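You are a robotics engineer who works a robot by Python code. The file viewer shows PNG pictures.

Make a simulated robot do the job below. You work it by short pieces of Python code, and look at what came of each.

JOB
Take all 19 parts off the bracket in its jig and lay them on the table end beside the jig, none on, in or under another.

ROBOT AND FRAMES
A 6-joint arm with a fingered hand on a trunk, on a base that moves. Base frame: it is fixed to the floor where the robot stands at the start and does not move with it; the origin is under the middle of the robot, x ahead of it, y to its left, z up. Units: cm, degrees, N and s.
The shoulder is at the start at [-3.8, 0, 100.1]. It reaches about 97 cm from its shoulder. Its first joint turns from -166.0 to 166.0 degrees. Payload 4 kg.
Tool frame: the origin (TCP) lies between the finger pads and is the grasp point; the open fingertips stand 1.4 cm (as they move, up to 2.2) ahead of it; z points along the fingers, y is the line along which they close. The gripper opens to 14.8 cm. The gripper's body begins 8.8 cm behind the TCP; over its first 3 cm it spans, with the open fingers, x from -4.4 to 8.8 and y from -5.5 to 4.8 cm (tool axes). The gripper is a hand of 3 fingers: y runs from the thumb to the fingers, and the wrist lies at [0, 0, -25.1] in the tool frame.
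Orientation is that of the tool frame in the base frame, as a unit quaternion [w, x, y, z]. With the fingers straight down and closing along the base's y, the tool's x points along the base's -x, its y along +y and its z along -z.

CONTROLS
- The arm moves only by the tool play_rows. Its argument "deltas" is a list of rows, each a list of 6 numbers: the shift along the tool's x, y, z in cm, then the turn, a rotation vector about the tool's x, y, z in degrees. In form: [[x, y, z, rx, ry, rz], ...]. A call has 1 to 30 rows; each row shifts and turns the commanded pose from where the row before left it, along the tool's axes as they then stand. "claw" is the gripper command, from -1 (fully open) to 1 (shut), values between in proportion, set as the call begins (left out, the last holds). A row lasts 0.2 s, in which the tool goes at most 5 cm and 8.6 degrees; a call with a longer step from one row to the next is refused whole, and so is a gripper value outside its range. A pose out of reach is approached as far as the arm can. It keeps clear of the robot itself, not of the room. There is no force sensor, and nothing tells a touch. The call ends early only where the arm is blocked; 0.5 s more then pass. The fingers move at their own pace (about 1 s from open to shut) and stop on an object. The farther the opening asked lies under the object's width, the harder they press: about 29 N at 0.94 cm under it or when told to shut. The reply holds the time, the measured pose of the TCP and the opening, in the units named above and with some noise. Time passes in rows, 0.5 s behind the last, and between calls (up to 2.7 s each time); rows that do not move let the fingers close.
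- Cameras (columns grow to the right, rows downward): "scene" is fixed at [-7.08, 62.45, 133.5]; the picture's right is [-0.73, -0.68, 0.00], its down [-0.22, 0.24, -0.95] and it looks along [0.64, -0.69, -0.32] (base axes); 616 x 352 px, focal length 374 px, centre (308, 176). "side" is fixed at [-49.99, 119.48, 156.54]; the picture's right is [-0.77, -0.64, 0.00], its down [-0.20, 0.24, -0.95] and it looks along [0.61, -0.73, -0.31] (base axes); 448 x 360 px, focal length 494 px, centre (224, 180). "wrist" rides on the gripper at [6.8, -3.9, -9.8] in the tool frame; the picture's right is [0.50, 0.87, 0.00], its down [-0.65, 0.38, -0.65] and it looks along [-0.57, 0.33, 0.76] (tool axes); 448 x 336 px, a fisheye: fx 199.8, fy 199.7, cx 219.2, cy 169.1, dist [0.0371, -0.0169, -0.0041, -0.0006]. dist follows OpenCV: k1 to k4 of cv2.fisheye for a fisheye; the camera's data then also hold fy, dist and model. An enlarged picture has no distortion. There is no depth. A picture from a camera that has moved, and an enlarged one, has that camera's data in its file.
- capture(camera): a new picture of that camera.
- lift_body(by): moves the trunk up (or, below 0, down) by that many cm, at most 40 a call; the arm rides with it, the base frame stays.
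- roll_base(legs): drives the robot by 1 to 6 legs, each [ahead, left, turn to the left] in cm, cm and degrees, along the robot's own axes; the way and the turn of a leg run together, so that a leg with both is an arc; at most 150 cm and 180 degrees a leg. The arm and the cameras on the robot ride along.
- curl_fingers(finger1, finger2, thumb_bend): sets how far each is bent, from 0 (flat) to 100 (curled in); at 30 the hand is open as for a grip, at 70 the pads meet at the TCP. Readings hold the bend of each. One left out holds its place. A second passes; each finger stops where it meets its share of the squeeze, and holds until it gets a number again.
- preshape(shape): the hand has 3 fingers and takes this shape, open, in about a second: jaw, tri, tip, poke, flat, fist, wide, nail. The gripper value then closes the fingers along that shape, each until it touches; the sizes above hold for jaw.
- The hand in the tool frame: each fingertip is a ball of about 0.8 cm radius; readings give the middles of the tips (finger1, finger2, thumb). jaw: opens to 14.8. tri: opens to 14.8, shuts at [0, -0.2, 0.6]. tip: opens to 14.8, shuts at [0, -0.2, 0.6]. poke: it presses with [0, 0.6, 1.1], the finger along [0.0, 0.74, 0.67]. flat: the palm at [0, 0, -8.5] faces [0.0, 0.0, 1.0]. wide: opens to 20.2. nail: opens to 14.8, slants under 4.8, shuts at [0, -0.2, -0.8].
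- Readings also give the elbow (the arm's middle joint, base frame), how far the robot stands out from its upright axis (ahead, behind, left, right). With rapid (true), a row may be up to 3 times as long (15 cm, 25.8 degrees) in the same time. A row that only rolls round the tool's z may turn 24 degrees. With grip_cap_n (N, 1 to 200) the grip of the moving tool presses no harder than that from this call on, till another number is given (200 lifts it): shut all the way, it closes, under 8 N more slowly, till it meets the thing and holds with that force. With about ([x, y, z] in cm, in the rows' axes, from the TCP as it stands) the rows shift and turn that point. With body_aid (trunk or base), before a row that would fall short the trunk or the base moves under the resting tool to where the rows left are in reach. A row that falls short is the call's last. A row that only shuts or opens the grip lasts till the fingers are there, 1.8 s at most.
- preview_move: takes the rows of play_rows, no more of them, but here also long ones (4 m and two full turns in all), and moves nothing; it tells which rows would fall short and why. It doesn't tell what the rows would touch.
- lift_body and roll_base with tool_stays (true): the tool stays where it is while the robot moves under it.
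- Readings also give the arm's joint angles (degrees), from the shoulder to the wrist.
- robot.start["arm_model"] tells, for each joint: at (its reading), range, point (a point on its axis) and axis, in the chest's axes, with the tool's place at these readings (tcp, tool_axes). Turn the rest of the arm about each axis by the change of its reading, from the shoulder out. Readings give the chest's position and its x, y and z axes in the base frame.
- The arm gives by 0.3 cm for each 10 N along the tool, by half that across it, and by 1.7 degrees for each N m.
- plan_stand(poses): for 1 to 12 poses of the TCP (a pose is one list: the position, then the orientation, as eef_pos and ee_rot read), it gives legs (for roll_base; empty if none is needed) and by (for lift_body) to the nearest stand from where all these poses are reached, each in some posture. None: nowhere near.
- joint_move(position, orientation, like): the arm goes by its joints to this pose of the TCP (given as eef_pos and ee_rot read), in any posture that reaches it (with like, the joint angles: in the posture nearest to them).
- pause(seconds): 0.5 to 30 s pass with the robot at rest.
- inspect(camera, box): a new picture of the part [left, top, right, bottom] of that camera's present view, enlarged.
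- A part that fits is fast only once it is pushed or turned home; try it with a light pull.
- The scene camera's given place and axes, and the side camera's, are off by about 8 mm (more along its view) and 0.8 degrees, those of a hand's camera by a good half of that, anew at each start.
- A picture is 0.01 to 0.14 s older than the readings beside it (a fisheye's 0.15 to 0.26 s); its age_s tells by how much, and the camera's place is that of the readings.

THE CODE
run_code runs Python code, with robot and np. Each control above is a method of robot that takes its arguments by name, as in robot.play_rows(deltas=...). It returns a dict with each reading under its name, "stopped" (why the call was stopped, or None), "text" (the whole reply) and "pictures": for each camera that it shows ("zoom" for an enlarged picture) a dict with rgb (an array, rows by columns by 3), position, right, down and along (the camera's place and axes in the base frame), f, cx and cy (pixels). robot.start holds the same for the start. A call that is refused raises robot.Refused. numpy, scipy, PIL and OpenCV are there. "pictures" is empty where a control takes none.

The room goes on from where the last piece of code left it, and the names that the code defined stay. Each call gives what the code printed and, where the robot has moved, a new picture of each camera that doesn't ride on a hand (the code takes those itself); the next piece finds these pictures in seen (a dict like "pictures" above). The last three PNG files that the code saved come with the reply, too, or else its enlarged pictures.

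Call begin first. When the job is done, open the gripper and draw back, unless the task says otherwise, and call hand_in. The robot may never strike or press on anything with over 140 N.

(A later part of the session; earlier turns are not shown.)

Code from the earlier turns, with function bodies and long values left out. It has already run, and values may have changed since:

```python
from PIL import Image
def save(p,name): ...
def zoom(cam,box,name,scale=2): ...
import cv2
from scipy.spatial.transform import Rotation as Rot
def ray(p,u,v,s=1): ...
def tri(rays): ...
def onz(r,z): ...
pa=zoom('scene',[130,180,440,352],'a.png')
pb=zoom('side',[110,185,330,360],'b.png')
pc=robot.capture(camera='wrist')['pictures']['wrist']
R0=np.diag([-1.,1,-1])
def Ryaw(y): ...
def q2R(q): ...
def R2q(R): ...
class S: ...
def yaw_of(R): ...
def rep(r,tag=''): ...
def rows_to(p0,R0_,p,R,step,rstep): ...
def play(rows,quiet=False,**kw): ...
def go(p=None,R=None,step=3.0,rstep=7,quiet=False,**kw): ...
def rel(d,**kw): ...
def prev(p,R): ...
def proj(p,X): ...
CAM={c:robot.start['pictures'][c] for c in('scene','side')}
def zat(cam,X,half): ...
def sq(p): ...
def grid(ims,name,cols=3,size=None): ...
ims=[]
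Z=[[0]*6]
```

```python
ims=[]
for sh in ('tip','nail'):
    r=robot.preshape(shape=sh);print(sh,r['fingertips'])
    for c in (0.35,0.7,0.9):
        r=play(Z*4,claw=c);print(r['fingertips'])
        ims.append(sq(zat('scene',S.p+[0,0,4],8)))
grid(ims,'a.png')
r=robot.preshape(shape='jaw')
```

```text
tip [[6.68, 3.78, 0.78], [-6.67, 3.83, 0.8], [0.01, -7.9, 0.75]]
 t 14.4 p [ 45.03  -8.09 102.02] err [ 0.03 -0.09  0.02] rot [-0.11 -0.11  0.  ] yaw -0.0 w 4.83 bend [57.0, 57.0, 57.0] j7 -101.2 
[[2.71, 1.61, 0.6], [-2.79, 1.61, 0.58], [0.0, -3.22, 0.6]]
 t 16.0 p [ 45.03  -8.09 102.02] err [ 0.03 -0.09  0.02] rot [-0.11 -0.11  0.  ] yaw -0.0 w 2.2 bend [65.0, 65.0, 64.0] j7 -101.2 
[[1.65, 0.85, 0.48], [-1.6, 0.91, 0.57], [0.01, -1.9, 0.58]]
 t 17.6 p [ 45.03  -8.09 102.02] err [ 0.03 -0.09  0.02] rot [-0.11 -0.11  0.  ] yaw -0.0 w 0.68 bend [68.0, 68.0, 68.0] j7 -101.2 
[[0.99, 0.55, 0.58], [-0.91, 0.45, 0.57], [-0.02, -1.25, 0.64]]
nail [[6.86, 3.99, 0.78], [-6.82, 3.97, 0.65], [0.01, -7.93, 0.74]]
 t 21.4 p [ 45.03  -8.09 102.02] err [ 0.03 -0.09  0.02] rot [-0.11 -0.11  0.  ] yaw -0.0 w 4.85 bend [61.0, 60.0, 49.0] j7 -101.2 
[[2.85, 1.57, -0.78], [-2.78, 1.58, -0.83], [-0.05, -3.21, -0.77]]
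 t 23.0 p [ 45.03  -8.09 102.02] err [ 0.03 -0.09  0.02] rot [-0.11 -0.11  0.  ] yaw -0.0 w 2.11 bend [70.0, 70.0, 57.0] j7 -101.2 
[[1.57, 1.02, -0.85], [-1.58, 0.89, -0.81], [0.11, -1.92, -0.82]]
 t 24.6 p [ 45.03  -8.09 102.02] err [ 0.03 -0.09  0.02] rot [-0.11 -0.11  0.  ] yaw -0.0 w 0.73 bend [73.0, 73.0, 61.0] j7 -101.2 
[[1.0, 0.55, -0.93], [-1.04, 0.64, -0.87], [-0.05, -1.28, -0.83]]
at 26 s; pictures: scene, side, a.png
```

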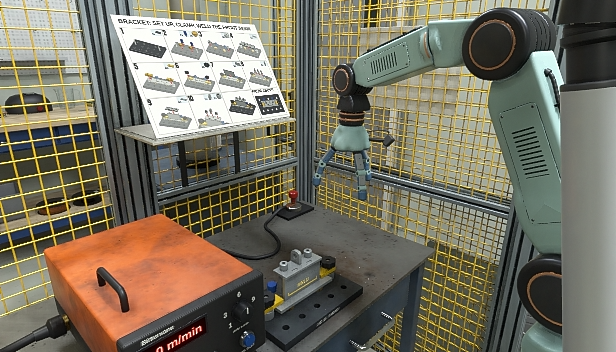

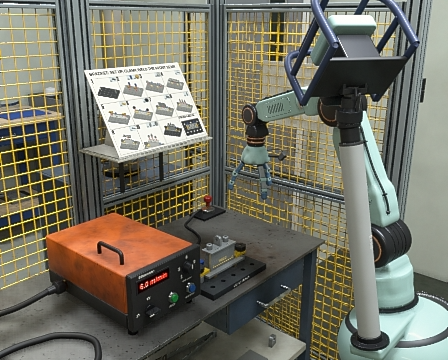

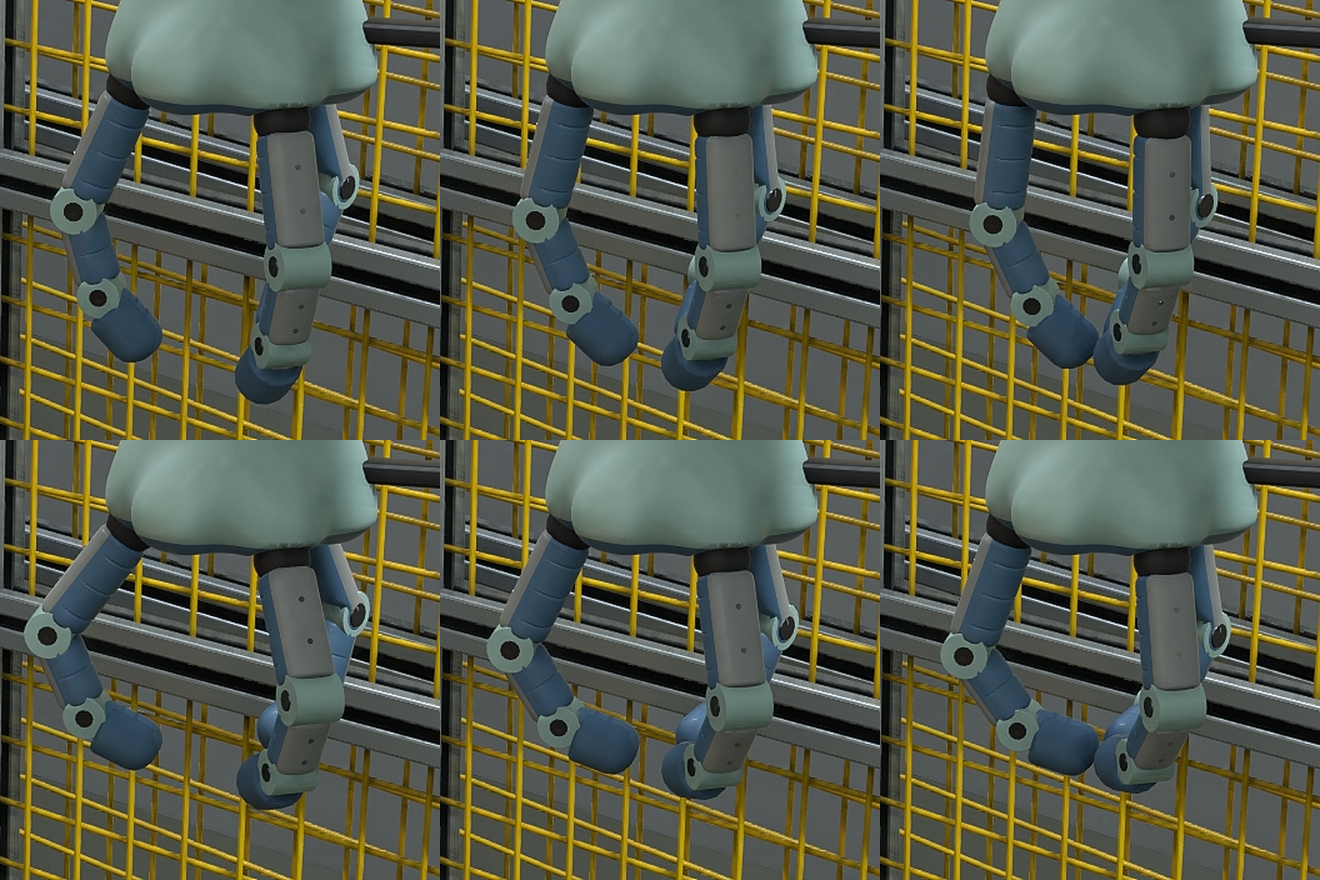

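```python
def wcap(): return robot.capture(camera='wrist')['pictures']['wrist']
def wz(X,half=None,px=None):
    P=wcap();u,v=proj(P,X)[0]
    h=px if px else np.degrees(0)+P['f']*np.arctan(half/np.linalg.norm(np.array(X)-P['position']))
    box=[max(0,u-h),max(0,v-h),min(448,u+h),min(336,v+h)]
    z=robot.inspect(camera='wrist',box=[int(round(b)) for b in box])['pictures']['zoom']
    z['tcp']=np.array(S.last['eef_pos']);z['R']=q2R(S.last['ee_rot']);z['w']={k:v for k,v in P.items() if k!='rgb'}
    return z
V=[]
for p,y in (([43,3,98],0),([44,6,98],60),([45,5,98],-60),([45,5,98],-120),([46,6,98],-180),([46,6,98],-240)):
    go(p,Ryaw(y) ,rstep=8) ; S.last=robot.pause(seconds=0.6)
    V.append(wz([45.3,7.8,80],15))
grid([v['rgb'] for v in V],'a.png',size=448)
for v in V: print({k:x for k,x in v.items() if k not in('rgb','w','R')})
```

```text
t 27.1 p [43.    3.01 97.85] err [-0.    0.01 -0.15] rot [-0.23 -0.11  0.  ] yaw -0.0 w 14.75 bend [30.0, 30.0, 30.0] j7 -85.4 
 t 29.6 p [44.09  5.89 98.04] err [ 0.09 -0.11  0.04] rot [-0.26 -0.02  0.41] yaw 60.4 w 14.75 bend [30.0, 30.0, 30.0] j7 -141.3 
 t 33.5 p [44.98  5.15 97.94] err [-0.02  0.15 -0.06] rot [ 0.16  0.04 -0.16] yaw -60.2 w 14.75 bend [30.0, 30.0, 30.0] j7 -23.0 
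 t 36.1 p [45.1   4.94 97.97] err [ 0.1  -0.06 -0.03] rot [ 0.1   0.06 -0.1 ] yaw -120.1 w 14.75 bend [30.0, 30.0, 30.0] j7 37.1 
 t 38.7 p [46.04  5.87 98.04] err [ 0.04 -0.13  0.04] rot [0.   0.11 0.23] yaw -179.8 w 14.75 bend [30.0, 30.0, 30.0] j7 98.0 
 t 41.2 p [46.    5.92 98.06] err [-0.   -0.08  0.06] rot [ 0.04 -0.16 -0.  ] yaw 120.0 w 14.75 bend [30.0, 30.0, 30.0] j7 158.3 
{'position': array([ 36.22,  -1.  , 107.75]), 'right': array([-0.5 ,  0.87, -0.  ]), 'down': array([0.65, 0.38, 0.65]), 'along': array([ 0.57,  0.33, -0.76]), 'f': 359.1, 'cx': 161.8, 'cy': 382.2, 'age_s': 0.254, 'tcp': array([42.98,  3.01, 97.84])}
{'position': array([ 44.13,  -1.94, 107.86]), 'right': array([-1., -0., -0.]), 'down': array([-0.  ,  0.76,  0.65]), 'along': array([-0.  ,  0.65, -0.76]), 'f': 327.9, 'cx': 248.1, 'cy': 410.3, 'age_s': 0.237, 'tcp': array([44.08,  5.88, 98.06])}
{'position': array([ 38.27,   8.93, 107.8 ]), 'right': array([0.5 , 0.87, 0.  ]), 'down': array([ 0.66, -0.38,  0.65]), 'along': array([ 0.57, -0.32, -0.76]), 'f': 313.8, 'cx': 172.0, 'cy': 428.1, 'age_s': 0.259, 'tcp': array([44.98,  5.15, 97.94])}
{'position': array([ 45.06,  12.86, 107.94]), 'right': array([1., 0., 0.]), 'down': array([-0.  , -0.76,  0.65]), 'along': array([ 0.  , -0.65, -0.76]), 'f': 314.9, 'cx': 218.6, 'cy': 428.1, 'age_s': 0.246, 'tcp': array([45.1 ,  4.95, 97.98])}
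{'position': array([ 52.91,   9.88, 107.87]), 'right': array([ 0.5 , -0.87, -0.  ]), 'down': array([-0.65, -0.38,  0.66]), 'along': array([-0.57, -0.33, -0.76]), 'f': 320.1, 'cx': 265.5, 'cy': 424.6, 'age_s': 0.249, 'tcp': array([46.05,  5.88, 98.07])}
{'position': array([ 52.92,   2.06, 107.91]), 'right': array([-0.5 , -0.87, -0.  ]), 'down': array([-0.66,  0.38,  0.65]), 'along': array([-0.56,  0.33, -0.76]), 'f': 326.6, 'cx': 248.1, 'cy': 414.3, 'age_s': 0.253, 'tcp': array([46.  ,  5.92, 98.05])}
at 42 s; pictures: scene, side, a.png
```

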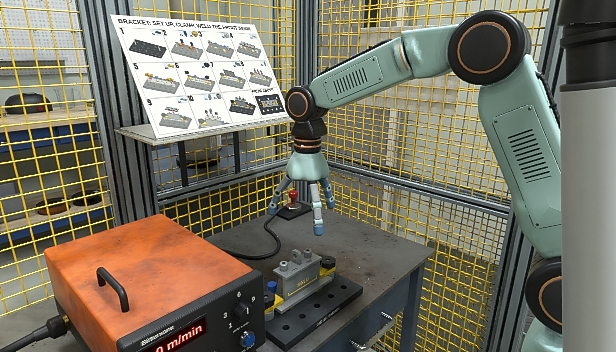

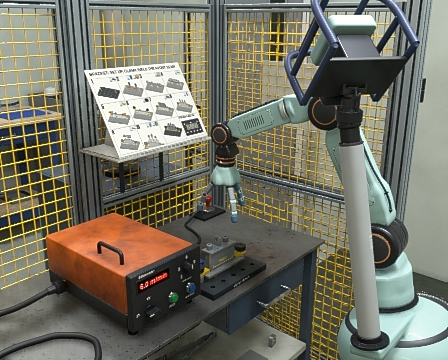

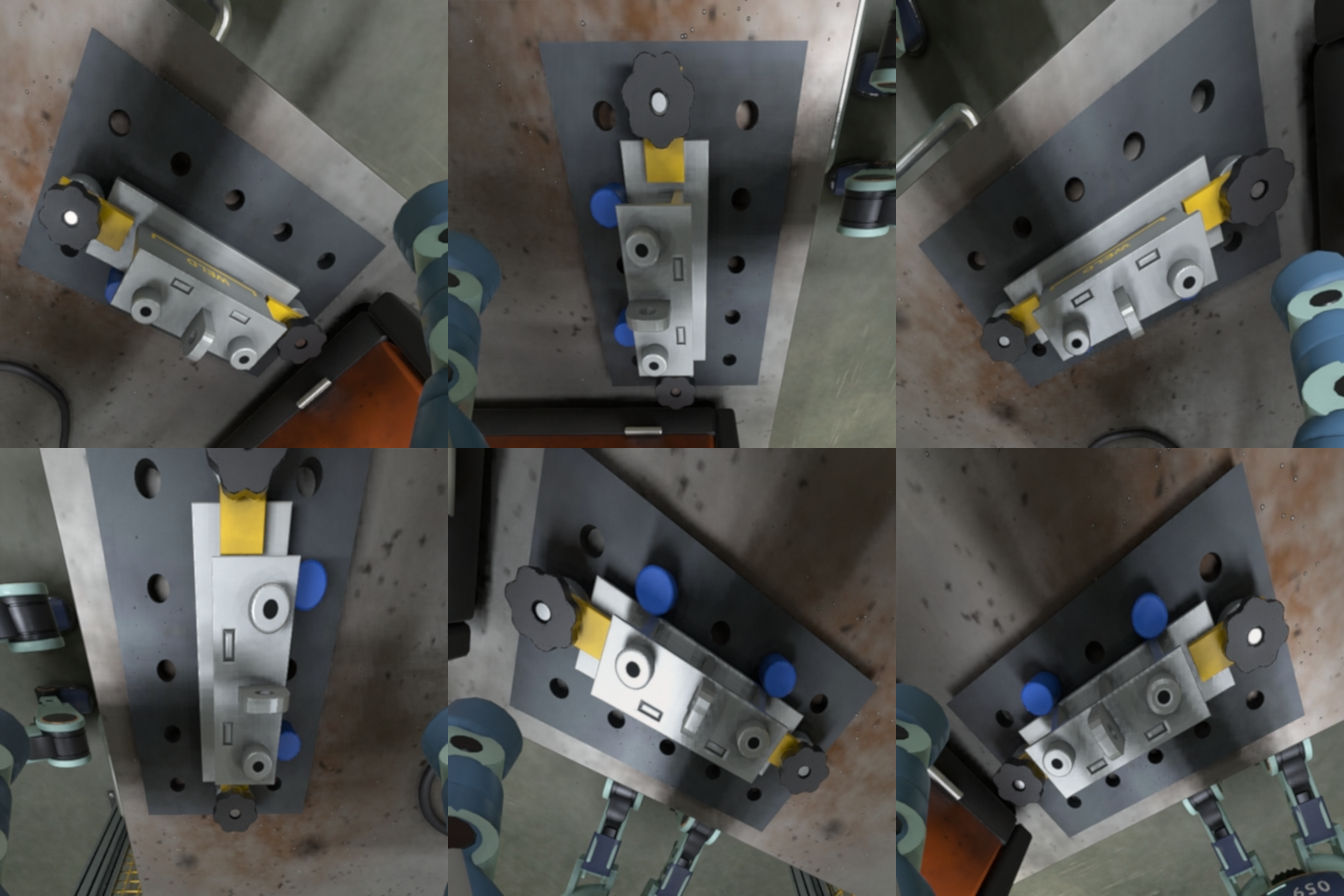

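```python
from scipy.optimize import least_squares
obs=[dict(bR=(145,311),bL=(244,359),kR=(70,217),kL=(301,343),h5=(120,122),h4=(181,163),h3=(234,199),h2=(283,231),h1=(326,260),FR=(93,29),FL=(386,246),BR=(19,263),sR=(181,286),sL=(240,317)),
dict(bR=(642,250),bL=(654,365),kR=(659,102),kL=(675,392),h5=(747,114),h4=(741,198),h3=(736,264),h2=(732,316),h1=(729,359),FR=(808,41),BR=(540,42),FL=(757,385),BL=(612,385),sR=(678,268),sL=(681,335)),
dict(bR=(1076,342),bL=(1188,281),kR=(1003,341),kL=(1260,187),h5=(976,260),h4=(1022,227),h3=(1074,189),h2=(1134,146),h1=(1203,95),FR=(919,245),BR=(1032,387),BL=(1282,259),sR=(1082,298),sL=(1148,259)),
dict(bL=(270,608),bR=(258,765),kR=(235,812),h1=(148,479),h2=(158,588),h3=(166,670),h4=(172,733),h5=(177,784),FR=(149,815),BR=(304,815),sL=(229,645),sR=(228,733)),
dict(bL=(632,668),bR=(752,743),kL=(542,610),kR=(805,772),h1=(559,687),h2=(616,718),h3=(667,747),h4=(713,771),h5=(754,794),BR=(877,685),FR=(763,831),FL=(510,705),sL=(650,711),sR=(715,749)),
dict(bL=(1057,764),bR=(1163,697),kL=(1019,785),kR=(1256,636),h5=(1255,700),h3=(1155,756),h2=(1112,780),h1=(1074,802),BR=(1241,464),FR=(1305,717),FL=(1070,837),BL=(948,700),sL=(1097,765),sR=(1150,734))]
O=[(i,k,np.array(uv)-[448*(i%3),448*(i//3)]) for i,o in enumerate(obs) for k,uv in o.items()]
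names=sorted({k for _,k,_ in O})
X0={k:tri([ray(V[i],*uv) for i,kk,uv in O if kk==k])[0] for k in names}
def fixcam(p,c,extra=None):
    Rc=np.stack([p['right'],p['down'],p['along']],1)
    q=dict(p);q['position']=np.array(p['position'])+Rc@c[:3]
    Rn=Rc@Rot.from_rotvec(c[3:6],degrees=True).as_matrix()
    if extra is not None:
        q['position']=q['position']+extra[:3];Rn=Rot.from_rotvec(extra[3:],degrees=True).as_matrix()@Rn
    q['right'],q['down'],q['along']=Rn.T
    return q
def res(x):
    c=x[:6];E=x[6:42].reshape(6,6);X=dict(zip(names,x[42:].reshape(-1,3)))
    C=[fixcam(V[i],c,E[i]) for i in range(6)]
    r=[(proj(C[i],X[k])[0]-uv)/0.7 for i,k,uv in O]
    return np.concatenate(r+[c[:3]/0.4,c[3:]/0.5,(E[:,:3]/0.03).ravel(),(E[:,3:]/0.08).ravel()])
x0=np.concatenate([np.zeros(42)]+[X0[k] for k in names])
sol=least_squares(res,x0)
print(np.sqrt(np.mean(res(x0)[:2*len(O)]**2))*.7,np.sqrt(np.mean(sol.fun[:2*len(O)]**2))*.7)
WC=sol.x[:6];print(WC, np.sqrt(np.diag(np.linalg.inv(sol.jac.T@sol.jac)))[:6]);print(sol.x[6:42].reshape(6,6))
F=dict(zip(names,sol.x[42:].reshape(-1,3)))
for k in names: print(k,F[k],X0[k])
```

```text
2.2055319268159645 0.6636628380275199
[-0.27  0.41  0.29 -0.2   0.38 -0.25] [0.07 0.28 0.31 0.15 0.28 0.33]
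[[-0.    0.01  0.01  0.03  0.01  0.01]
 [ 0.01  0.03  0.03  0.14  0.01 -0.  ]
 [-0.02 -0.   -0.   -0.06  0.09 -0.01]
 [-0.02 -0.02 -0.02 -0.01 -0.02 -0.01]
 [ 0.03  0.02 -0.02 -0.03 -0.08 -0.03]
 [-0.   -0.03  0.01 -0.   -0.04  0.05]]
BL [54.14 21.82 76.49] [54.96 23.05 73.83]
BR [54.38 -5.35 76.79] [55.   -6.18 74.48]
FL [36.87 21.54 76.76] [36.4  22.56 74.56]
FR [37.3  -5.58 76.94] [36.66 -6.34 74.52]
bL [47.4  12.15 87.11] [47.6  12.61 85.57]
bR [47.51  4.11 87.16] [47.68  4.01 85.64]
h1 [40.4  18.18 76.55] [40.15 19.18 74.12]
h2 [40.48 13.11 76.55] [40.21 13.73 74.11]
h3 [40.55  8.   76.64] [40.24  8.24 74.24]
h4 [40.62  2.95 76.58] [40.3   2.84 74.12]
h5 [40.69 -2.12 76.59] [40.31 -2.63 74.2 ]
kL [46.19 18.78 81.77] [46.34 19.68 79.87]
kR [46.51 -2.51 81.9 ] [46.57 -3.09 79.95]
sL [45.43 10.49 85.53] [45.49 10.85 83.86]
sR [45.5   5.72 85.61] [45.54  5.75 83.97]
at 42 s; pictures: none, as the robot has not moved
```

```python
def goy(p,yaw,**kw):
    # turn by unwrapped yaw (S.yaw), never the short way round
    p=np.array(p,float);dy=yaw-S.yaw;n=max(1,int(np.ceil(abs(dy)/150)));p0=S.p.copy();y0=S.yaw;r=None
    for i in range(1,n+1):
        kk=dict(kw);kk.setdefault('rstep',8)
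        r=go(p0+(p-p0)*i/n,Ryaw(y0+dy*i/n),**kk);S.yaw=y0+dy*i/n
    return r
S.yaw=-240
for p,y in (([57,2,97],-210),([58,7,92],-150),([45,5,112],-150),([45,-14,100],-30),([45,-15,88],60),([33,-8,93],0)):
    goy(p,y) ; S.last=robot.pause(seconds=0.6)
    V.append(wz([45.3,7.8,80],15))
grid([v['rgb'] for v in V[6:]],'a.png',size=448)
```

```text
t 43.2 p [57.11  2.02 97.02] err [0.11 0.02 0.02] rot [-0.11  0.03  0.2 ] yaw 150.2 w 14.75 bend [30.0, 30.0, 30.0] j7 122.0 
 t 45.8 p [58.05  6.91 92.14] err [ 0.05 -0.09  0.14] rot [-0.2   0.3   0.27] yaw -149.7 w 14.75 bend [30.0, 30.0, 30.0] j7 67.1 
 t 48.4 p [ 44.99   5.1  112.04] err [-0.01  0.1   0.04] rot [-0.11 -0.03  0.02] yaw -150.0 w 14.75 bend [30.0, 30.0, 30.0] j7 67.1 
 t 52.4 p [ 45.12 -13.98 100.12] err [0.12 0.02 0.12] rot [ 0.11 -0.03  0.09] yaw -29.9 w 14.75 bend [30.0, 30.0, 30.0] j7 -79.3 
 t 56.0 p [ 45.03 -14.84  88.18] err [0.03 0.16 0.18] rot [ 0.06 -0.1   0.  ] yaw 60.0 w 14.75 bend [30.0, 30.0, 30.0] j7 -170.7 
 t 58.6 p [32.87 -7.92 92.98] err [-0.13  0.08 -0.02] rot [-0.   -0.23 -0.11] yaw -0.1 w 14.75 bend [30.0, 30.0, 30.0] j7 -105.5
at 59 s; pictures: scene, side, a.png
```

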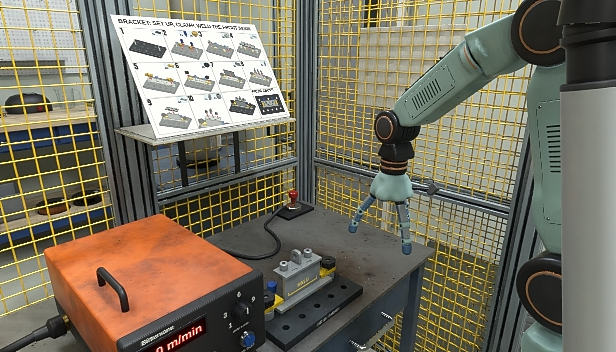

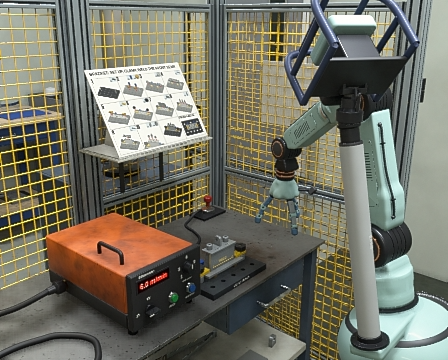

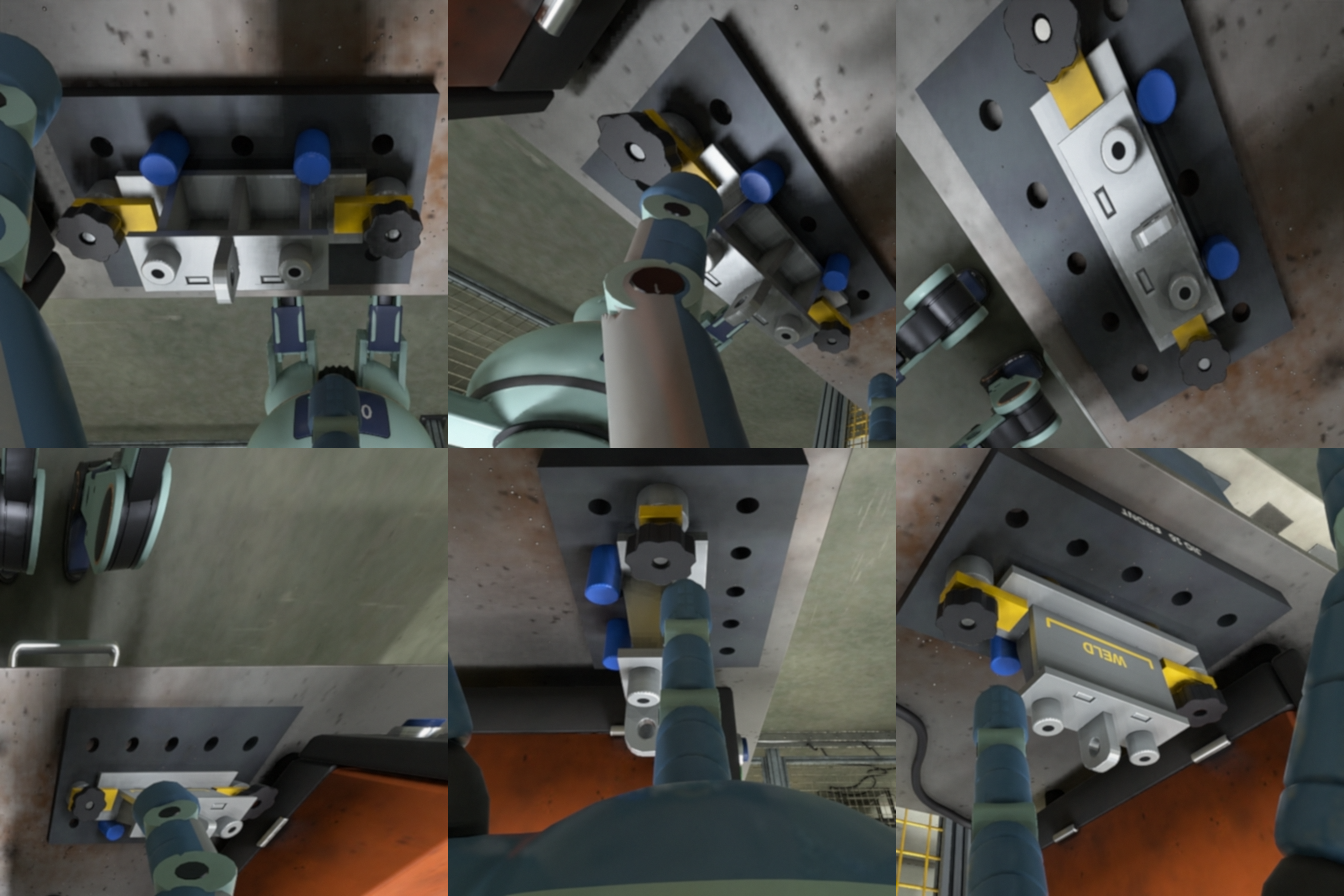

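```python
obs2=[dict(bL=(159,272),bR=(295,272),kL=(88,238),kR=(393,235),BR=(437,94),sL=(198,280),sR=(271,279),g1=(101,146),g3=(242,145),g5=(382,144),pL=(160,169),pR=(312,167),bpBL=(116,176),bpBR=(366,174),tpBL=(127,237),tpBR=(328,235),tpFL=(146,292),tpFR=(325,289)),
dict(kL=(636,152),kR=(833,341),bR=(786,335),g1=(720,112),g5=(863,295),pL=(757,185),pR=(834,280),BL=(711,18),FL=(582,170),bpBL=(712,145)),
dict(bL=(1119,150),bR=(1184,293),kL=(1042,29),kR=(1204,364),h1=(991,115),h2=(1038,194),h3=(1077,263),h4=(1110,321),h5=(1140,372),FL=(916,89),FR=(1128,421),BR=(1293,329),sL=(1104,202),sR=(1146,280),pL=(1156,96),pR=(1222,260),g5=(1242,312),bpBL=(1107,40),bpFL=(1030,107),tpFL=(1058,148),tpBL=(1124,93),tpFR=(1160,351),tpBR=(1224,313)),
dict(bL=(233,828),kR=(89,804),h5=(94,745),h4=(132,745),h3=(172,744),h2=(211,744),h1=(250,744),FR=(71,707),FL=(303,707),BR=(50,842),bpFR=(102,772),bpFL=(238,772)),
dict(bR=(643,701),kR=(660,562),h5=(747,505),h4=(740,552),h3=(735,592),h2=(730,623),h1=(727,651),g5=(599,506),FR=(808,465),BR=(538,467),FL=(758,666),pR=(601,594)),
dict(bR=(1047,726),bL=(1143,758),kR=(967,624),h5=(1017,518),h4=(1077,547),h3=(1132,574),h2=(1182,598),h1=(1227,620),FL=(1291,606),sR=(1084,698),sL=(1141,717),pR=(1005,666),bpFR=(1013,570),tpFR=(1042,671),tpFL=(1191,723))]
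O2=O+[(i+6,k,np.array(uv)-[448*(i%3),448*(i//3)]) for i,o in enumerate(obs2) for k,uv in o.items()]
ex={0:dict(tpFR=(135,253),tpFL=(287,328),tpBR=(110,305),bpFR=(118,177),bpFL=(299,291)),1:dict(tpFR=(691,205),tpBR=(616,206),tpFL=(693,375),bpFR=(709,140),bpBR=(621,141),bpFL=(705,360)),3:dict(tpFL=(212,556),tpBL=(300,555),tpFR=(215,784),tpBR=(279,784),bpFL=(191,503),bpBL=(292,502)),4:dict(pL=(655,592),pR=(777,679),bpBL=(597,575),tpBL=(611,616),tpFL=(592,692),tpFR=(754,782)),5:dict(pL=(1039,697),pR=(1150,618),bpBR=(1205,601),bpFR=(1235,683))}
O2+=[(i,k,np.array(uv)-[448*(i%3),448*(i//3)]) for i,o in ex.items() for k,uv in o.items()]
names=sorted({k for _,k,_ in O2 if sum(kk==k for _,kk,_ in O2)>1});O2=[o for o in O2 if o[1] in names]
X0={k:tri([ray(fixcam(V[i],WC),*uv) for i,kk,uv in O2 if kk==k])[0] for k in names}
def res(x):
    c=x[:6];E=x[6:78].reshape(12,6);X=dict(zip(names,x[78:].reshape(-1,3)))
    C=[fixcam(V[i],c,E[i]) for i in range(12)]
    r=[(proj(C[i],X[k])[0]-uv)/0.7 for i,k,uv in O2]
    return np.concatenate(r+[c[:3]/0.4,c[3:]/0.5,(E[:,:3]/0.04).ravel(),(E[:,3:]/0.1).ravel()])
x0=np.concatenate([WC,np.zeros(72)]+[X0[k] for k in names])
sol=least_squares(res,x0,loss='soft_l1')
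print(np.sqrt(np.mean(sol.fun[:2*len(O2)]**2))*.7)
WC=sol.x[:6];print(WC, np.sqrt(np.diag(np.linalg.inv(sol.jac.T@sol.jac)))[:6]);EE=sol.x[6:78].reshape(12,6);print(EE)
F=dict(zip(names,sol.x[78:].reshape(-1,3)))
for k in names: print(k,F[k])
print(S.last['text'])
```

```text
1.2266865215348204
[-0.23  0.4   0.23 -0.45 -0.16  0.7 ] [0.04 0.36 0.42 0.08 0.11 0.11]
[[-0.02  0.04 -0.01  0.06  0.03  0.04]
 [ 0.02  0.01  0.02  0.2  -0.02  0.02]
 [-0.01 -0.   -0.01 -0.05  0.13 -0.02]
 [-0.03 -0.04 -0.02  0.01  0.   -0.02]
 [ 0.02 -0.01 -0.02 -0.01 -0.03 -0.02]
 [-0.02 -0.02 -0.    0.02 -0.02  0.05]
 [ 0.01 -0.01  0.01 -0.1  -0.01  0.02]
 [ 0.01  0.02 -0.01  0.02 -0.1  -0.25]
 [-0.01  0.05 -0.01  0.03  0.08  0.03]
 [ 0.01 -0.02  0.02  0.   -0.    0.07]
 [-0.    0.01  0.02  0.05 -0.   -0.01]
 [ 0.01  0.    0.    0.01 -0.02 -0.08]]
BL [54.26 21.43 77.16]
BR [54.02 -5.38 77.13]
FL [37.21 21.56 77.05]
FR [37.16 -5.34 77.19]
bL [47.51 12.05 87.32]
bR [47.45  4.05 87.35]
bpBL [49.4  16.74 79.17]
bpBR [49.33 -0.65 79.18]
bpFL [43.45 16.76 79.24]
bpFR [43.33 -0.63 78.98]
g1 [50.74 18.04 77.24]
g5 [50.6  -1.95 77.16]
h1 [40.69 18.07 77.13]
h2 [40.69 13.1  77.09]
h3 [40.64  8.07 77.18]
h4 [40.63  3.08 77.09]
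h5 [40.6  -1.91 77.15]
kL [46.41 18.57 82.22]
kR [46.33 -2.45 82.29]
pL [50.63 13.04 80.3 ]
pR [50.61  3.07 80.65]
sL [45.5  10.46 85.76]
sR [45.5   5.68 85.81]
tpBL [48.96 13.96 85.79]
tpBR [49.04  2.05 85.94]
tpFL [44.6  14.02 85.75]
tpFR [44.6   2.01 85.77]
t: 59.2
eef_pos: [32.89, -7.94, 92.96]
ee_rot: [0.001, 0.0, 1.0, 0.0]
gripper_width: 14.75
shape: jaw
bend: [30.0, 30.0, 30.0]
fingertips: [[7.04, 4.09, 0.62], [-7.07, 4.14, 0.54], [-0.02, -8.14, 0.67]]
joint angles: [13.8, -4.3, 0.0, 122.1, 3.4, 51.0, -105.7]
elbow: [4.73, -0.12, 136.66]
trunk travel left (down, up): [-15.0, 16.7]
robot x, y, heading: [-0.29, -0.02, 0.1]
stands out: [41.2, 31.6, 35.8, 26.0]
chest position: [-6.72, -0.04, 100.67]
chest axes: [[0.9806, 0.0, -0.196], [0.0, 1.0, 0.0], [0.196, 0.0, 0.9806]]
at 59 s; pictures: none, as the robot has not moved
```

```python
def cl(w): return float(1-w/7.4)
def wcapc(): return fixcam(wcap(),WC)
def wzc(X,half):
    return fixcam(wz(X,half),WC)
def tips(r=None):
    r=r or S.last
    T=np.array(r['fingertips']);R=q2R(r['ee_rot']);return np.array(r['eef_pos'])+T@R.T
def show(X=None,half=6,name='a.png',size=440):
    X=S.p+S.R@np.array([0,0,0.6]) if X is None else np.array(X,float)
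    S.zs=zat('scene',X,half);S.zd=zat('side',X,half);S.zw=wzc(X,half)
    grid([sq(S.zs),sq(S.zd),sq(S.zw)],name,size=size)
def hand(w=None,n=3,cap=None,quiet=False):
    kw={}
    if cap: kw['grip_cap_n']=cap
    r=play(Z*n,claw=(1.0 if w is None else cl(w)),quiet=quiet,**kw)
    if not quiet: print('tips tool',r['fingertips']);print('tips world',tips(r).round(2).tolist())
    return r
def settle(tol=0.06):
    # take out the small standing error of the arm
    r=play(Z*2,quiet=True);return r
goy([40,-2,95],0,claw=cl(3.6))
goy([47.45,4.05,92],0)
go([47.45,4.05,87.45],step=1.0);settle();rep(S.last)
show(half=5)
```

```text
t 60.4 p [39.99 -1.81 95.14] err [-0.01  0.19  0.14] rot [-0.23 -0.11  0.11] yaw 0.1 w 9.05 bend [49.0, 48.0, 43.0] j7 -92.8 
 t 61.8 p [47.36  4.07 91.98] err [-0.09  0.02 -0.02] rot [-0.23 -0.11 -0.  ] yaw -0.0 w 3.68 bend [62.0, 61.0, 59.0] j7 -84.3 
 t 63.2 p [47.51  3.97 87.37] err [ 0.06 -0.08 -0.08] rot [-0.11 -0.11  0.11] yaw 0.1 w 3.56 bend [60.0, 60.0, 60.0] j7 -84.5 
 t 63.6 p [47.5   3.97 87.42] err [ 0.05 -0.08 -0.03] rot [-0.11 -0.23  0.11] yaw 0.1 w 3.56 bend [60.0, 60.0, 60.0] j7 -84.4
at 64 s; pictures: scene, side, a.png
```

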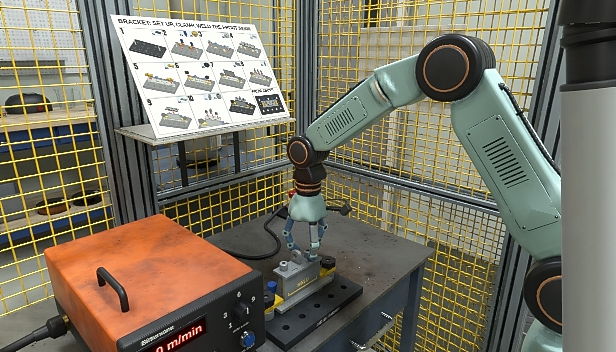

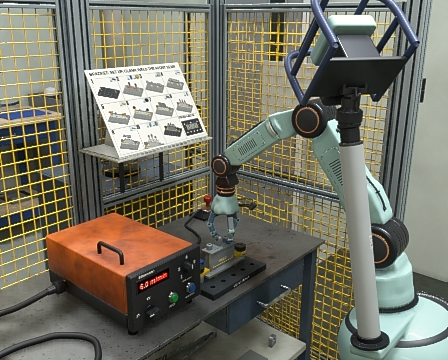

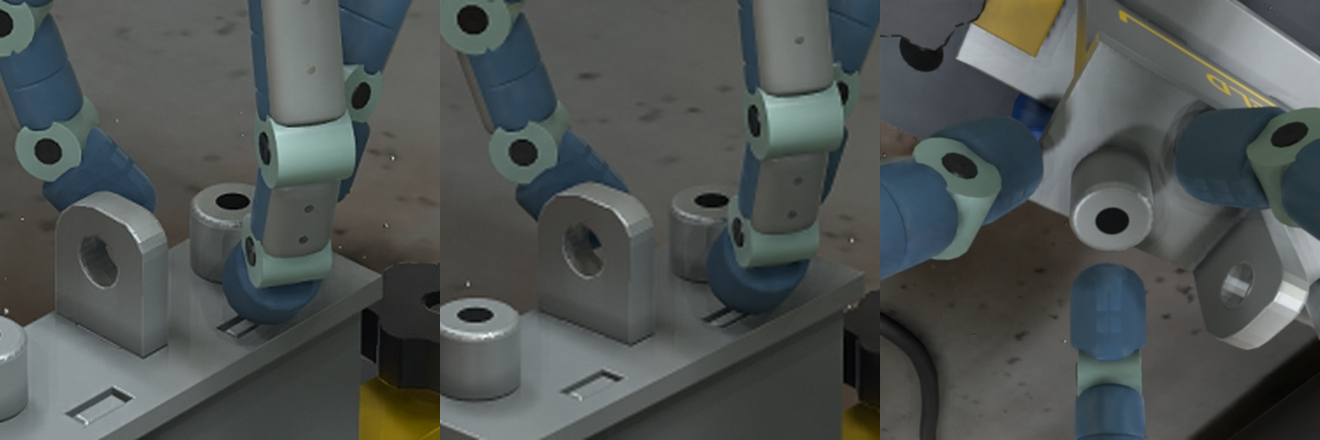

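```python
from PIL import ImageDraw
def overlay(p,pts=(),balls=(),lines=(),s=2):
    im=Image.fromarray(p['rgb']).resize((p['rgb'].shape[1]*s,p['rgb'].shape[0]*s),Image.LANCZOS);d=ImageDraw.Draw(im)
    for X in pts:
        u,v=(proj(p,X)[0]+0.5)*s-0.5;d.line([u-5,v,u+5,v],fill='red');d.line([u,v-5,u,v+5],fill='red')
    for X,R in balls:
        o=np.array(p['position']);a=(X-o)/np.linalg.norm(X-o);e1=np.cross(a,[0.3,0.2,1]);e1/=np.linalg.norm(e1);e2=np.cross(a,e1)
        t=np.linspace(0,2*np.pi,40);P=X+R*(np.outer(np.cos(t),e1)+np.outer(np.sin(t),e2));d.line([tuple(x) for x in (proj(p,P)+0.5)*s-0.5],fill='lime')
    for L in lines: d.line([tuple(x) for x in (proj(p,L)+0.5)*s-0.5],fill='red')
    return np.array(im)
def circ(c,R):
    t=np.linspace(0,2*np.pi,40);return np.array(c)+R*np.stack([np.cos(t),np.sin(t),0*t],1)
a=overlay(S.zw,[F['bR']],[(t,0.8) for t in tips()],[circ(F['bR'],1.0),np.array([F[k] for k in('tpFL','tpFR','tpBR','tpBL','tpFL')])])
Image.fromarray(a).save('b.png')
hand(None,n=5,cap=15)
rel([0,0,0.4],step=0.2);print(S.last['fingertips'])
rel([0,0,1.6],step=0.4);print(S.last['fingertips'])
show(half=5)
```

```text
t 66.1 p [47.49  4.   87.35] err [ 0.04 -0.05 -0.1 ] rot [-0.11 -0.23  0.11] yaw 0.1 w 1.62 bend [66.0, 67.0, 65.0] j7 -84.4 
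tips tool [[1.39, 0.75, 0.64], [-1.17, 0.74, 0.57], [-0.02, -1.49, 0.52]]
tips world [[46.1, 4.75, 86.7], [48.66, 4.74, 86.78], [47.52, 2.51, 86.83]]
 t 66.9 p [47.5   4.05 87.84] err [ 0.05 -0.   -0.01] rot [-0.11 -0.23  0.11] yaw 0.1 w 1.61 bend [66.0, 67.0, 65.0] j7 -84.5 
[[1.39, 0.75, 0.64], [-1.17, 0.74, 0.57], [-0.02, -1.49, 0.52]]
 t 68.1 p [47.4   4.11 89.52] err [-0.05  0.06  0.07] rot [-0.11 -0.23  0.11] yaw 0.1 w 1.61 bend [66.0, 67.0, 65.0] j7 -84.4 
[[1.39, 0.75, 0.64], [-1.17, 0.74, 0.57], [-0.02, -1.49, 0.52]]
at 68 s; pictures: scene, side, b.png, a.png
```

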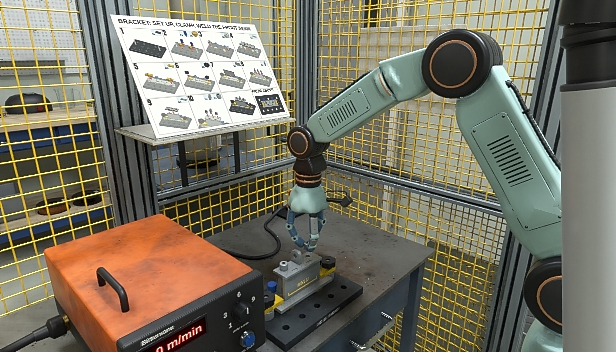

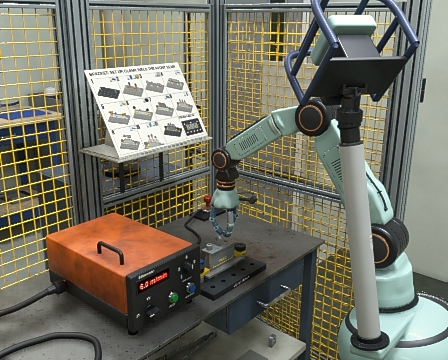

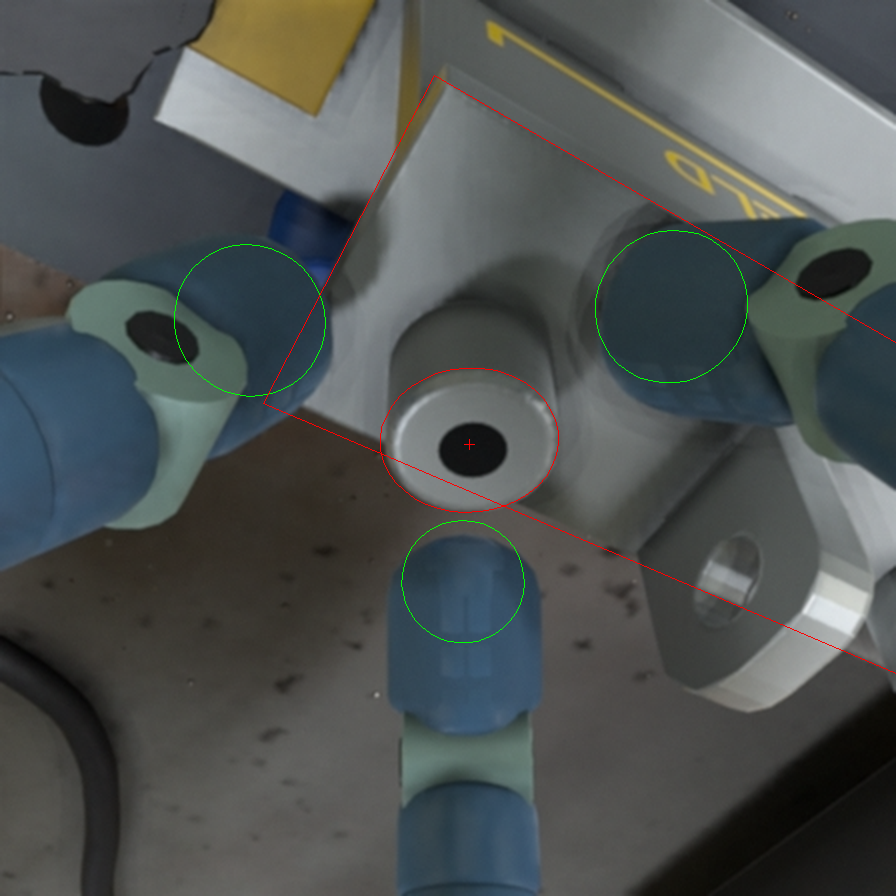

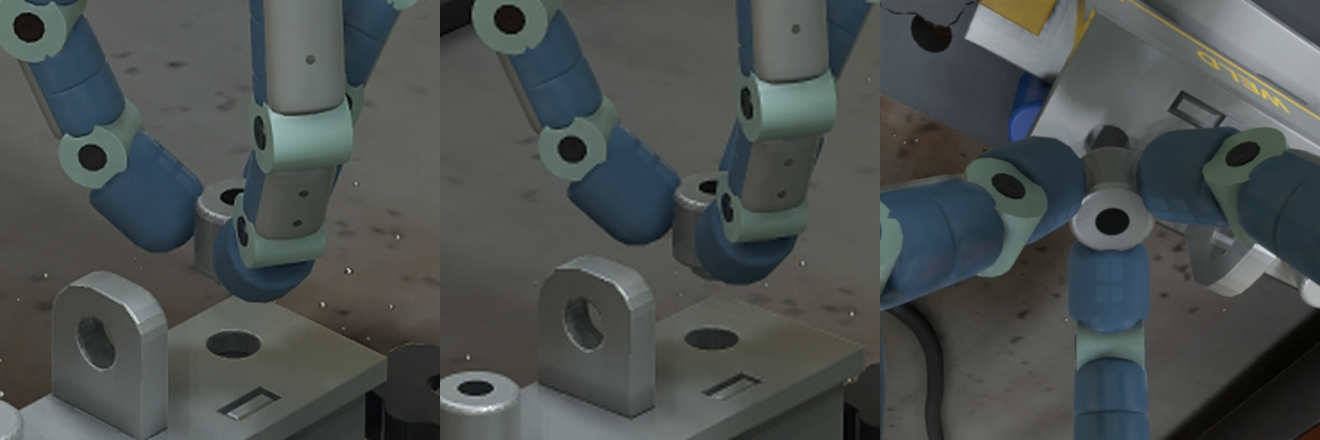

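```python
VC=[fixcam(V[i],WC,EE[i]) for i in range(12)]
def ortho(p,x0,x1,y0,y1,z,res=0.1):
    xs=np.arange(x1,x0,-res);ys=np.arange(y1,y0,-res)
    Y,X=np.meshgrid(ys,xs);P=np.stack([X.ravel(),Y.ravel(),np.full(X.size,z)],1)
    uv=proj(p,P).astype(np.float32).reshape(X.shape+(2,))
    ok=((P-p['position'])@p['along']>0).reshape(X.shape)&(uv[...,0]>1)&(uv[...,1]>1)&(uv[...,0]<p['rgb'].shape[1]-2)&(uv[...,1]<p['rgb'].shape[0]-2)
    im=cv2.remap(p['rgb'],uv[...,0],uv[...,1],cv2.INTER_CUBIC);im[~ok]=0
    return im,ok
def hp(im):
    g=im.astype(np.float32).mean(2);return cv2.GaussianBlur(g,(0,0),1)-cv2.GaussianBlur(g,(0,0),4)
for (i,j,box) in ((0,10,(56,62,-4,6)),(6,11,(56,60,-4,6)),(0,11,(56,62,-4,6)),(0,6,(56,60,-4,6)),(0,7,(56,60,-4,6)),(5,10,(56,60,-4,6))):
    sc=[]
    zs=np.arange(74,76.3,0.05)
    for z in zs:
        a,oa=ortho(VC[i],*box,z);b,ob=ortho(VC[j],*box,z);m=cv2.erode((oa&ob).astype(np.uint8),np.ones((15,15)))>0
        A=hp(a)[m];B=hp(b)[m];sc.append((A*B).sum()/np.sqrt((A*A).sum()*(B*B).sum()+1e-9))
    print(i,j,zs[np.argmax(sc)].round(2),max(sc),m.sum())
for p in ([66,-10,76.5],[66,-20,76.5],[69,-20,76.5],[64,-28,76.5],[66,-28,76.5],[62,-35,76.5],[64,-35,76.5]):
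    print(p,prev(p,0).split('fingertips')[0])
```

```text
0 10 75.3 0.6143899 5106
6 11 75.2 0.3619505 2309
0 11 75.25 0.3851954 5034
0 6 75.2 0.5936846 2522
0 7 75.15 0.33046028 382
5 10 75.1 0.47606325 1705
[66, -10, 76.5] every row is in reach

[66, -20, 76.5] every row is in reach

[69, -20, 76.5] would fall short: row 2 (row 2: the arm is stretched; short by 3.9 cm and 0.0 degrees; no clear posture reaches the last pose from here; it does with the base 10.0 cm ahead and 0.0 to the left; it does with the tool turned by [0.0, -30.0, 0.0] degrees about the base axes; with body_aid the robot looks for a place from which the rows are in reach)

[64, -28, 76.5] would fall short: row 2 (row 2: the arm is stretched; short by 1.3 cm and 0.0 degrees; the last pose is in reach with the trunk moved by 15.0 cm; with body_aid the robot looks for a place from which the rows are in reach)

[66, -28, 76.5] would fall short: row 2 (row 2: the arm is stretched; short by 3.8 cm and 0.0 degrees; no clear posture reaches the last pose from here; it does with the base 10.0 cm ahead and 0.0 to the left; it does with the tool turned by [0.0, -30.0, 0.0] degrees about the base axes; with body_aid the robot looks for a place from which the rows are in reach)

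[62, -35, 76.5] would fall short: row 3 (row 3: the arm is stretched; short by 3.1 cm and 0.0 degrees; no clear posture reaches the last pose from here; it does with the base 10.0 cm ahead and 0.0 to the left; it does with the tool turned by [0.0, -30.0, 0.0] degrees about the base axes; with body_aid the robot looks for a place from which the rows are in reach)

[64, -35, 76.5] would fall short: row 3 (row 3: the arm is stretched; short by 5.4 cm and 0.0 degrees; no clear posture reaches the last pose from here; it does with the base 7.1 cm ahead and -7.1 to the left; it does with the tool turned by [0.0, -30.0, 0.0] degrees about the base axes; with body_aid the robot looks for a place from which the rows are in reach)
at 68 s; pictures: scene, side
```

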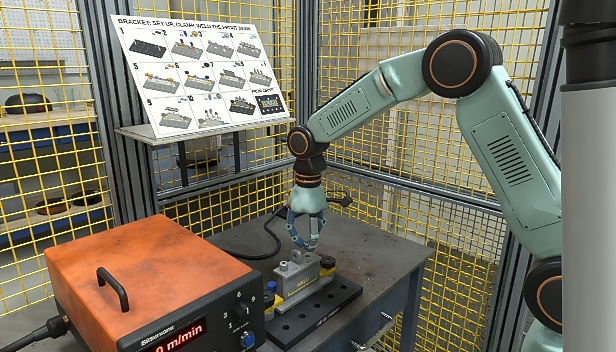

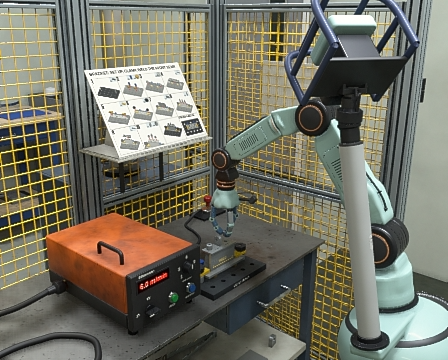

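```python
ZT=75.15
rel([0,0,3])
goy([62,-10,90],-45)
go([62,-10,79],step=2.5)
go([62,-10,77.6],step=0.5);settle();rep(S.last)
show(half=3.5)
```

```text
t 68.8 p [47.45  3.99 92.67] err [-0.   -0.06  0.22] rot [-0.11 -0.23  0.11] yaw 0.1 w 1.61 bend [66.0, 67.0, 65.0] j7 -84.5 
 t 70.6 p [61.82 -9.93 90.11] err [-0.18  0.07  0.11] rot [ 0.19  0.17 -0.03] yaw -45.0 w 1.6 bend [66.0, 67.0, 65.0] j7 -54.4 
 t 72.0 p [61.99 -9.95 78.91] err [-0.01  0.05 -0.09] rot [0.09 0.21 0.08] yaw -44.9 w 1.6 bend [66.0, 67.0, 65.0] j7 -54.7 
 t 72.9 p [62.06 -9.91 77.57] err [ 0.06  0.09 -0.03] rot [0.09 0.21 0.08] yaw -44.9 w 1.6 bend [66.0, 67.0, 65.0] j7 -54.6 
 t 73.4 p [62.05 -9.92 77.6 ] err [ 0.05  0.08 -0.  ] rot [0.04 0.11 0.08] yaw -44.9 w 1.6 bend [66.0, 67.0, 65.0] j7 -54.6
at 73 s; pictures: scene, side, a.png
```

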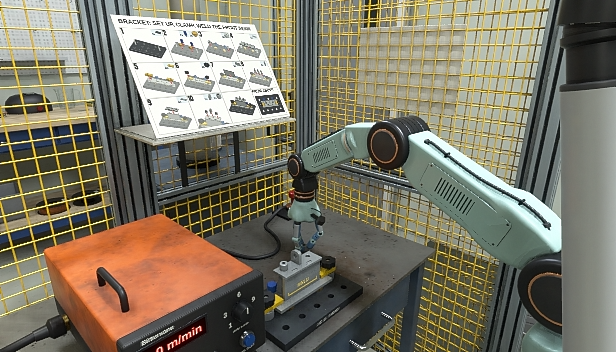

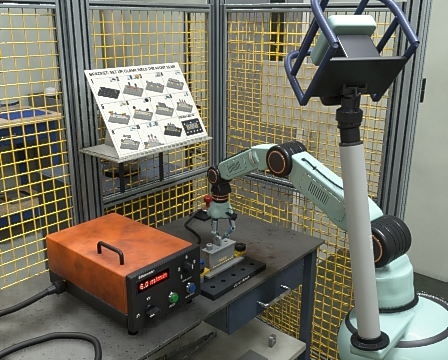

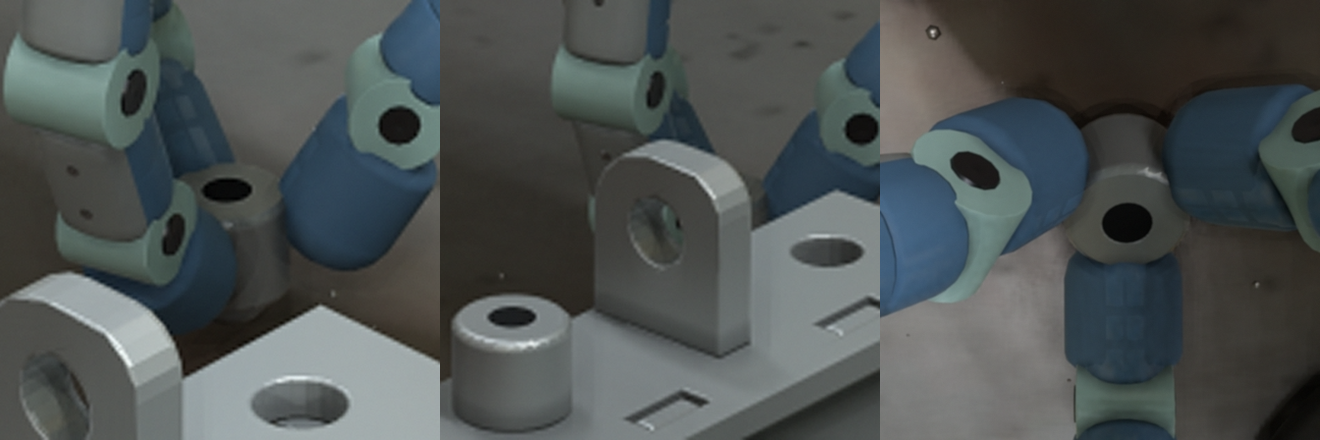

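```python
def wfix(box=(185,95,265,175)):
    return robot.inspect(camera='wrist',box=list(box))['pictures']['zoom']
print(proj(wcap(),S.p))
u,v=proj(wcapc(),S.p+S.R@[0,0,0.3])[0];BOX=[int(u-40),int(v-40),int(u+40),int(v+40)]
def holec(p):
    g=p['rgb'].astype(float).mean(2);h,w=g.shape;m=(g<30).astype(np.uint8)
    n,l,st,c=cv2.connectedComponentsWithStats(m);k=[i for i in range(1,n) if st[i,4]>200]
    i=min(k,key=lambda i:np.hypot(*(c[i]-[w/2,h/2])));return c[i],st[i,4]
ims=[]
for z in (77.6,77.45,77.3,77.15,77.0):
    go([62,-10,z],quiet=True);r=play(Z*2);p=wfix(BOX);print(r['fingertips'],holec(p));ims.append(p['rgb'])
grid(ims,'a.png',cols=3)
```

```text
[[218.54 159.77]]
 t 74.2 p [62.06 -9.92 77.6 ] err [0.06 0.08 0.  ] rot [-0.02  0.26 -0.03] yaw -45.0 w 1.6 bend [66.0, 67.0, 65.0] j7 -54.6 
[[1.39, 0.75, 0.64], [-1.22, 0.77, 0.59], [-0.02, -1.49, 0.52]] (array([240.16, 258.1 ]), np.int32(2816))
 t 75.1 p [ 61.87 -10.12  77.47] err [-0.13 -0.12  0.02] rot [-0.02  0.26 -0.03] yaw -45.0 w 1.6 bend [66.0, 67.0, 65.0] j7 -54.7 
[[1.39, 0.75, 0.64], [-1.22, 0.77, 0.59], [-0.02, -1.49, 0.52]] (array([240.1 , 258.06]), np.int32(2834))
 t 76.2 p [ 62.01 -10.05  77.32] err [ 0.01 -0.05  0.02] rot [ 0.03  0.36 -0.03] yaw -45.0 w 1.6 bend [66.0, 67.0, 65.0] j7 -54.7 
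[[1.39, 0.75, 0.64], [-1.22, 0.77, 0.59], [-0.02, -1.49, 0.52]] (array([240.15, 258.06]), np.int32(2811))
 t 77.3 p [ 62.08 -10.04  77.28] err [ 0.08 -0.04  0.13] rot [ 0.04  0.11 -0.03] yaw -45.0 w 1.6 bend [66.0, 67.0, 65.0] j7 -54.7 
[[1.39, 0.75, 0.64], [-1.22, 0.77, 0.59], [-0.02, -1.49, 0.52]] (array([240.3 , 258.63]), np.int32(2839))
 t 78.2 p [ 62.09 -10.04  77.26] err [ 0.09 -0.04  0.26] rot [ 0.04  0.11 -0.03] yaw -45.0 w 1.6 bend [66.0, 67.0, 65.0] j7 -54.7 
[[1.39, 0.75, 0.64], [-1.22, 0.77, 0.59], [-0.02, -1.49, 0.52]] (array([240.24, 259.47]), np.int32(2832))
at 78 s; pictures: scene, side, a.png
```

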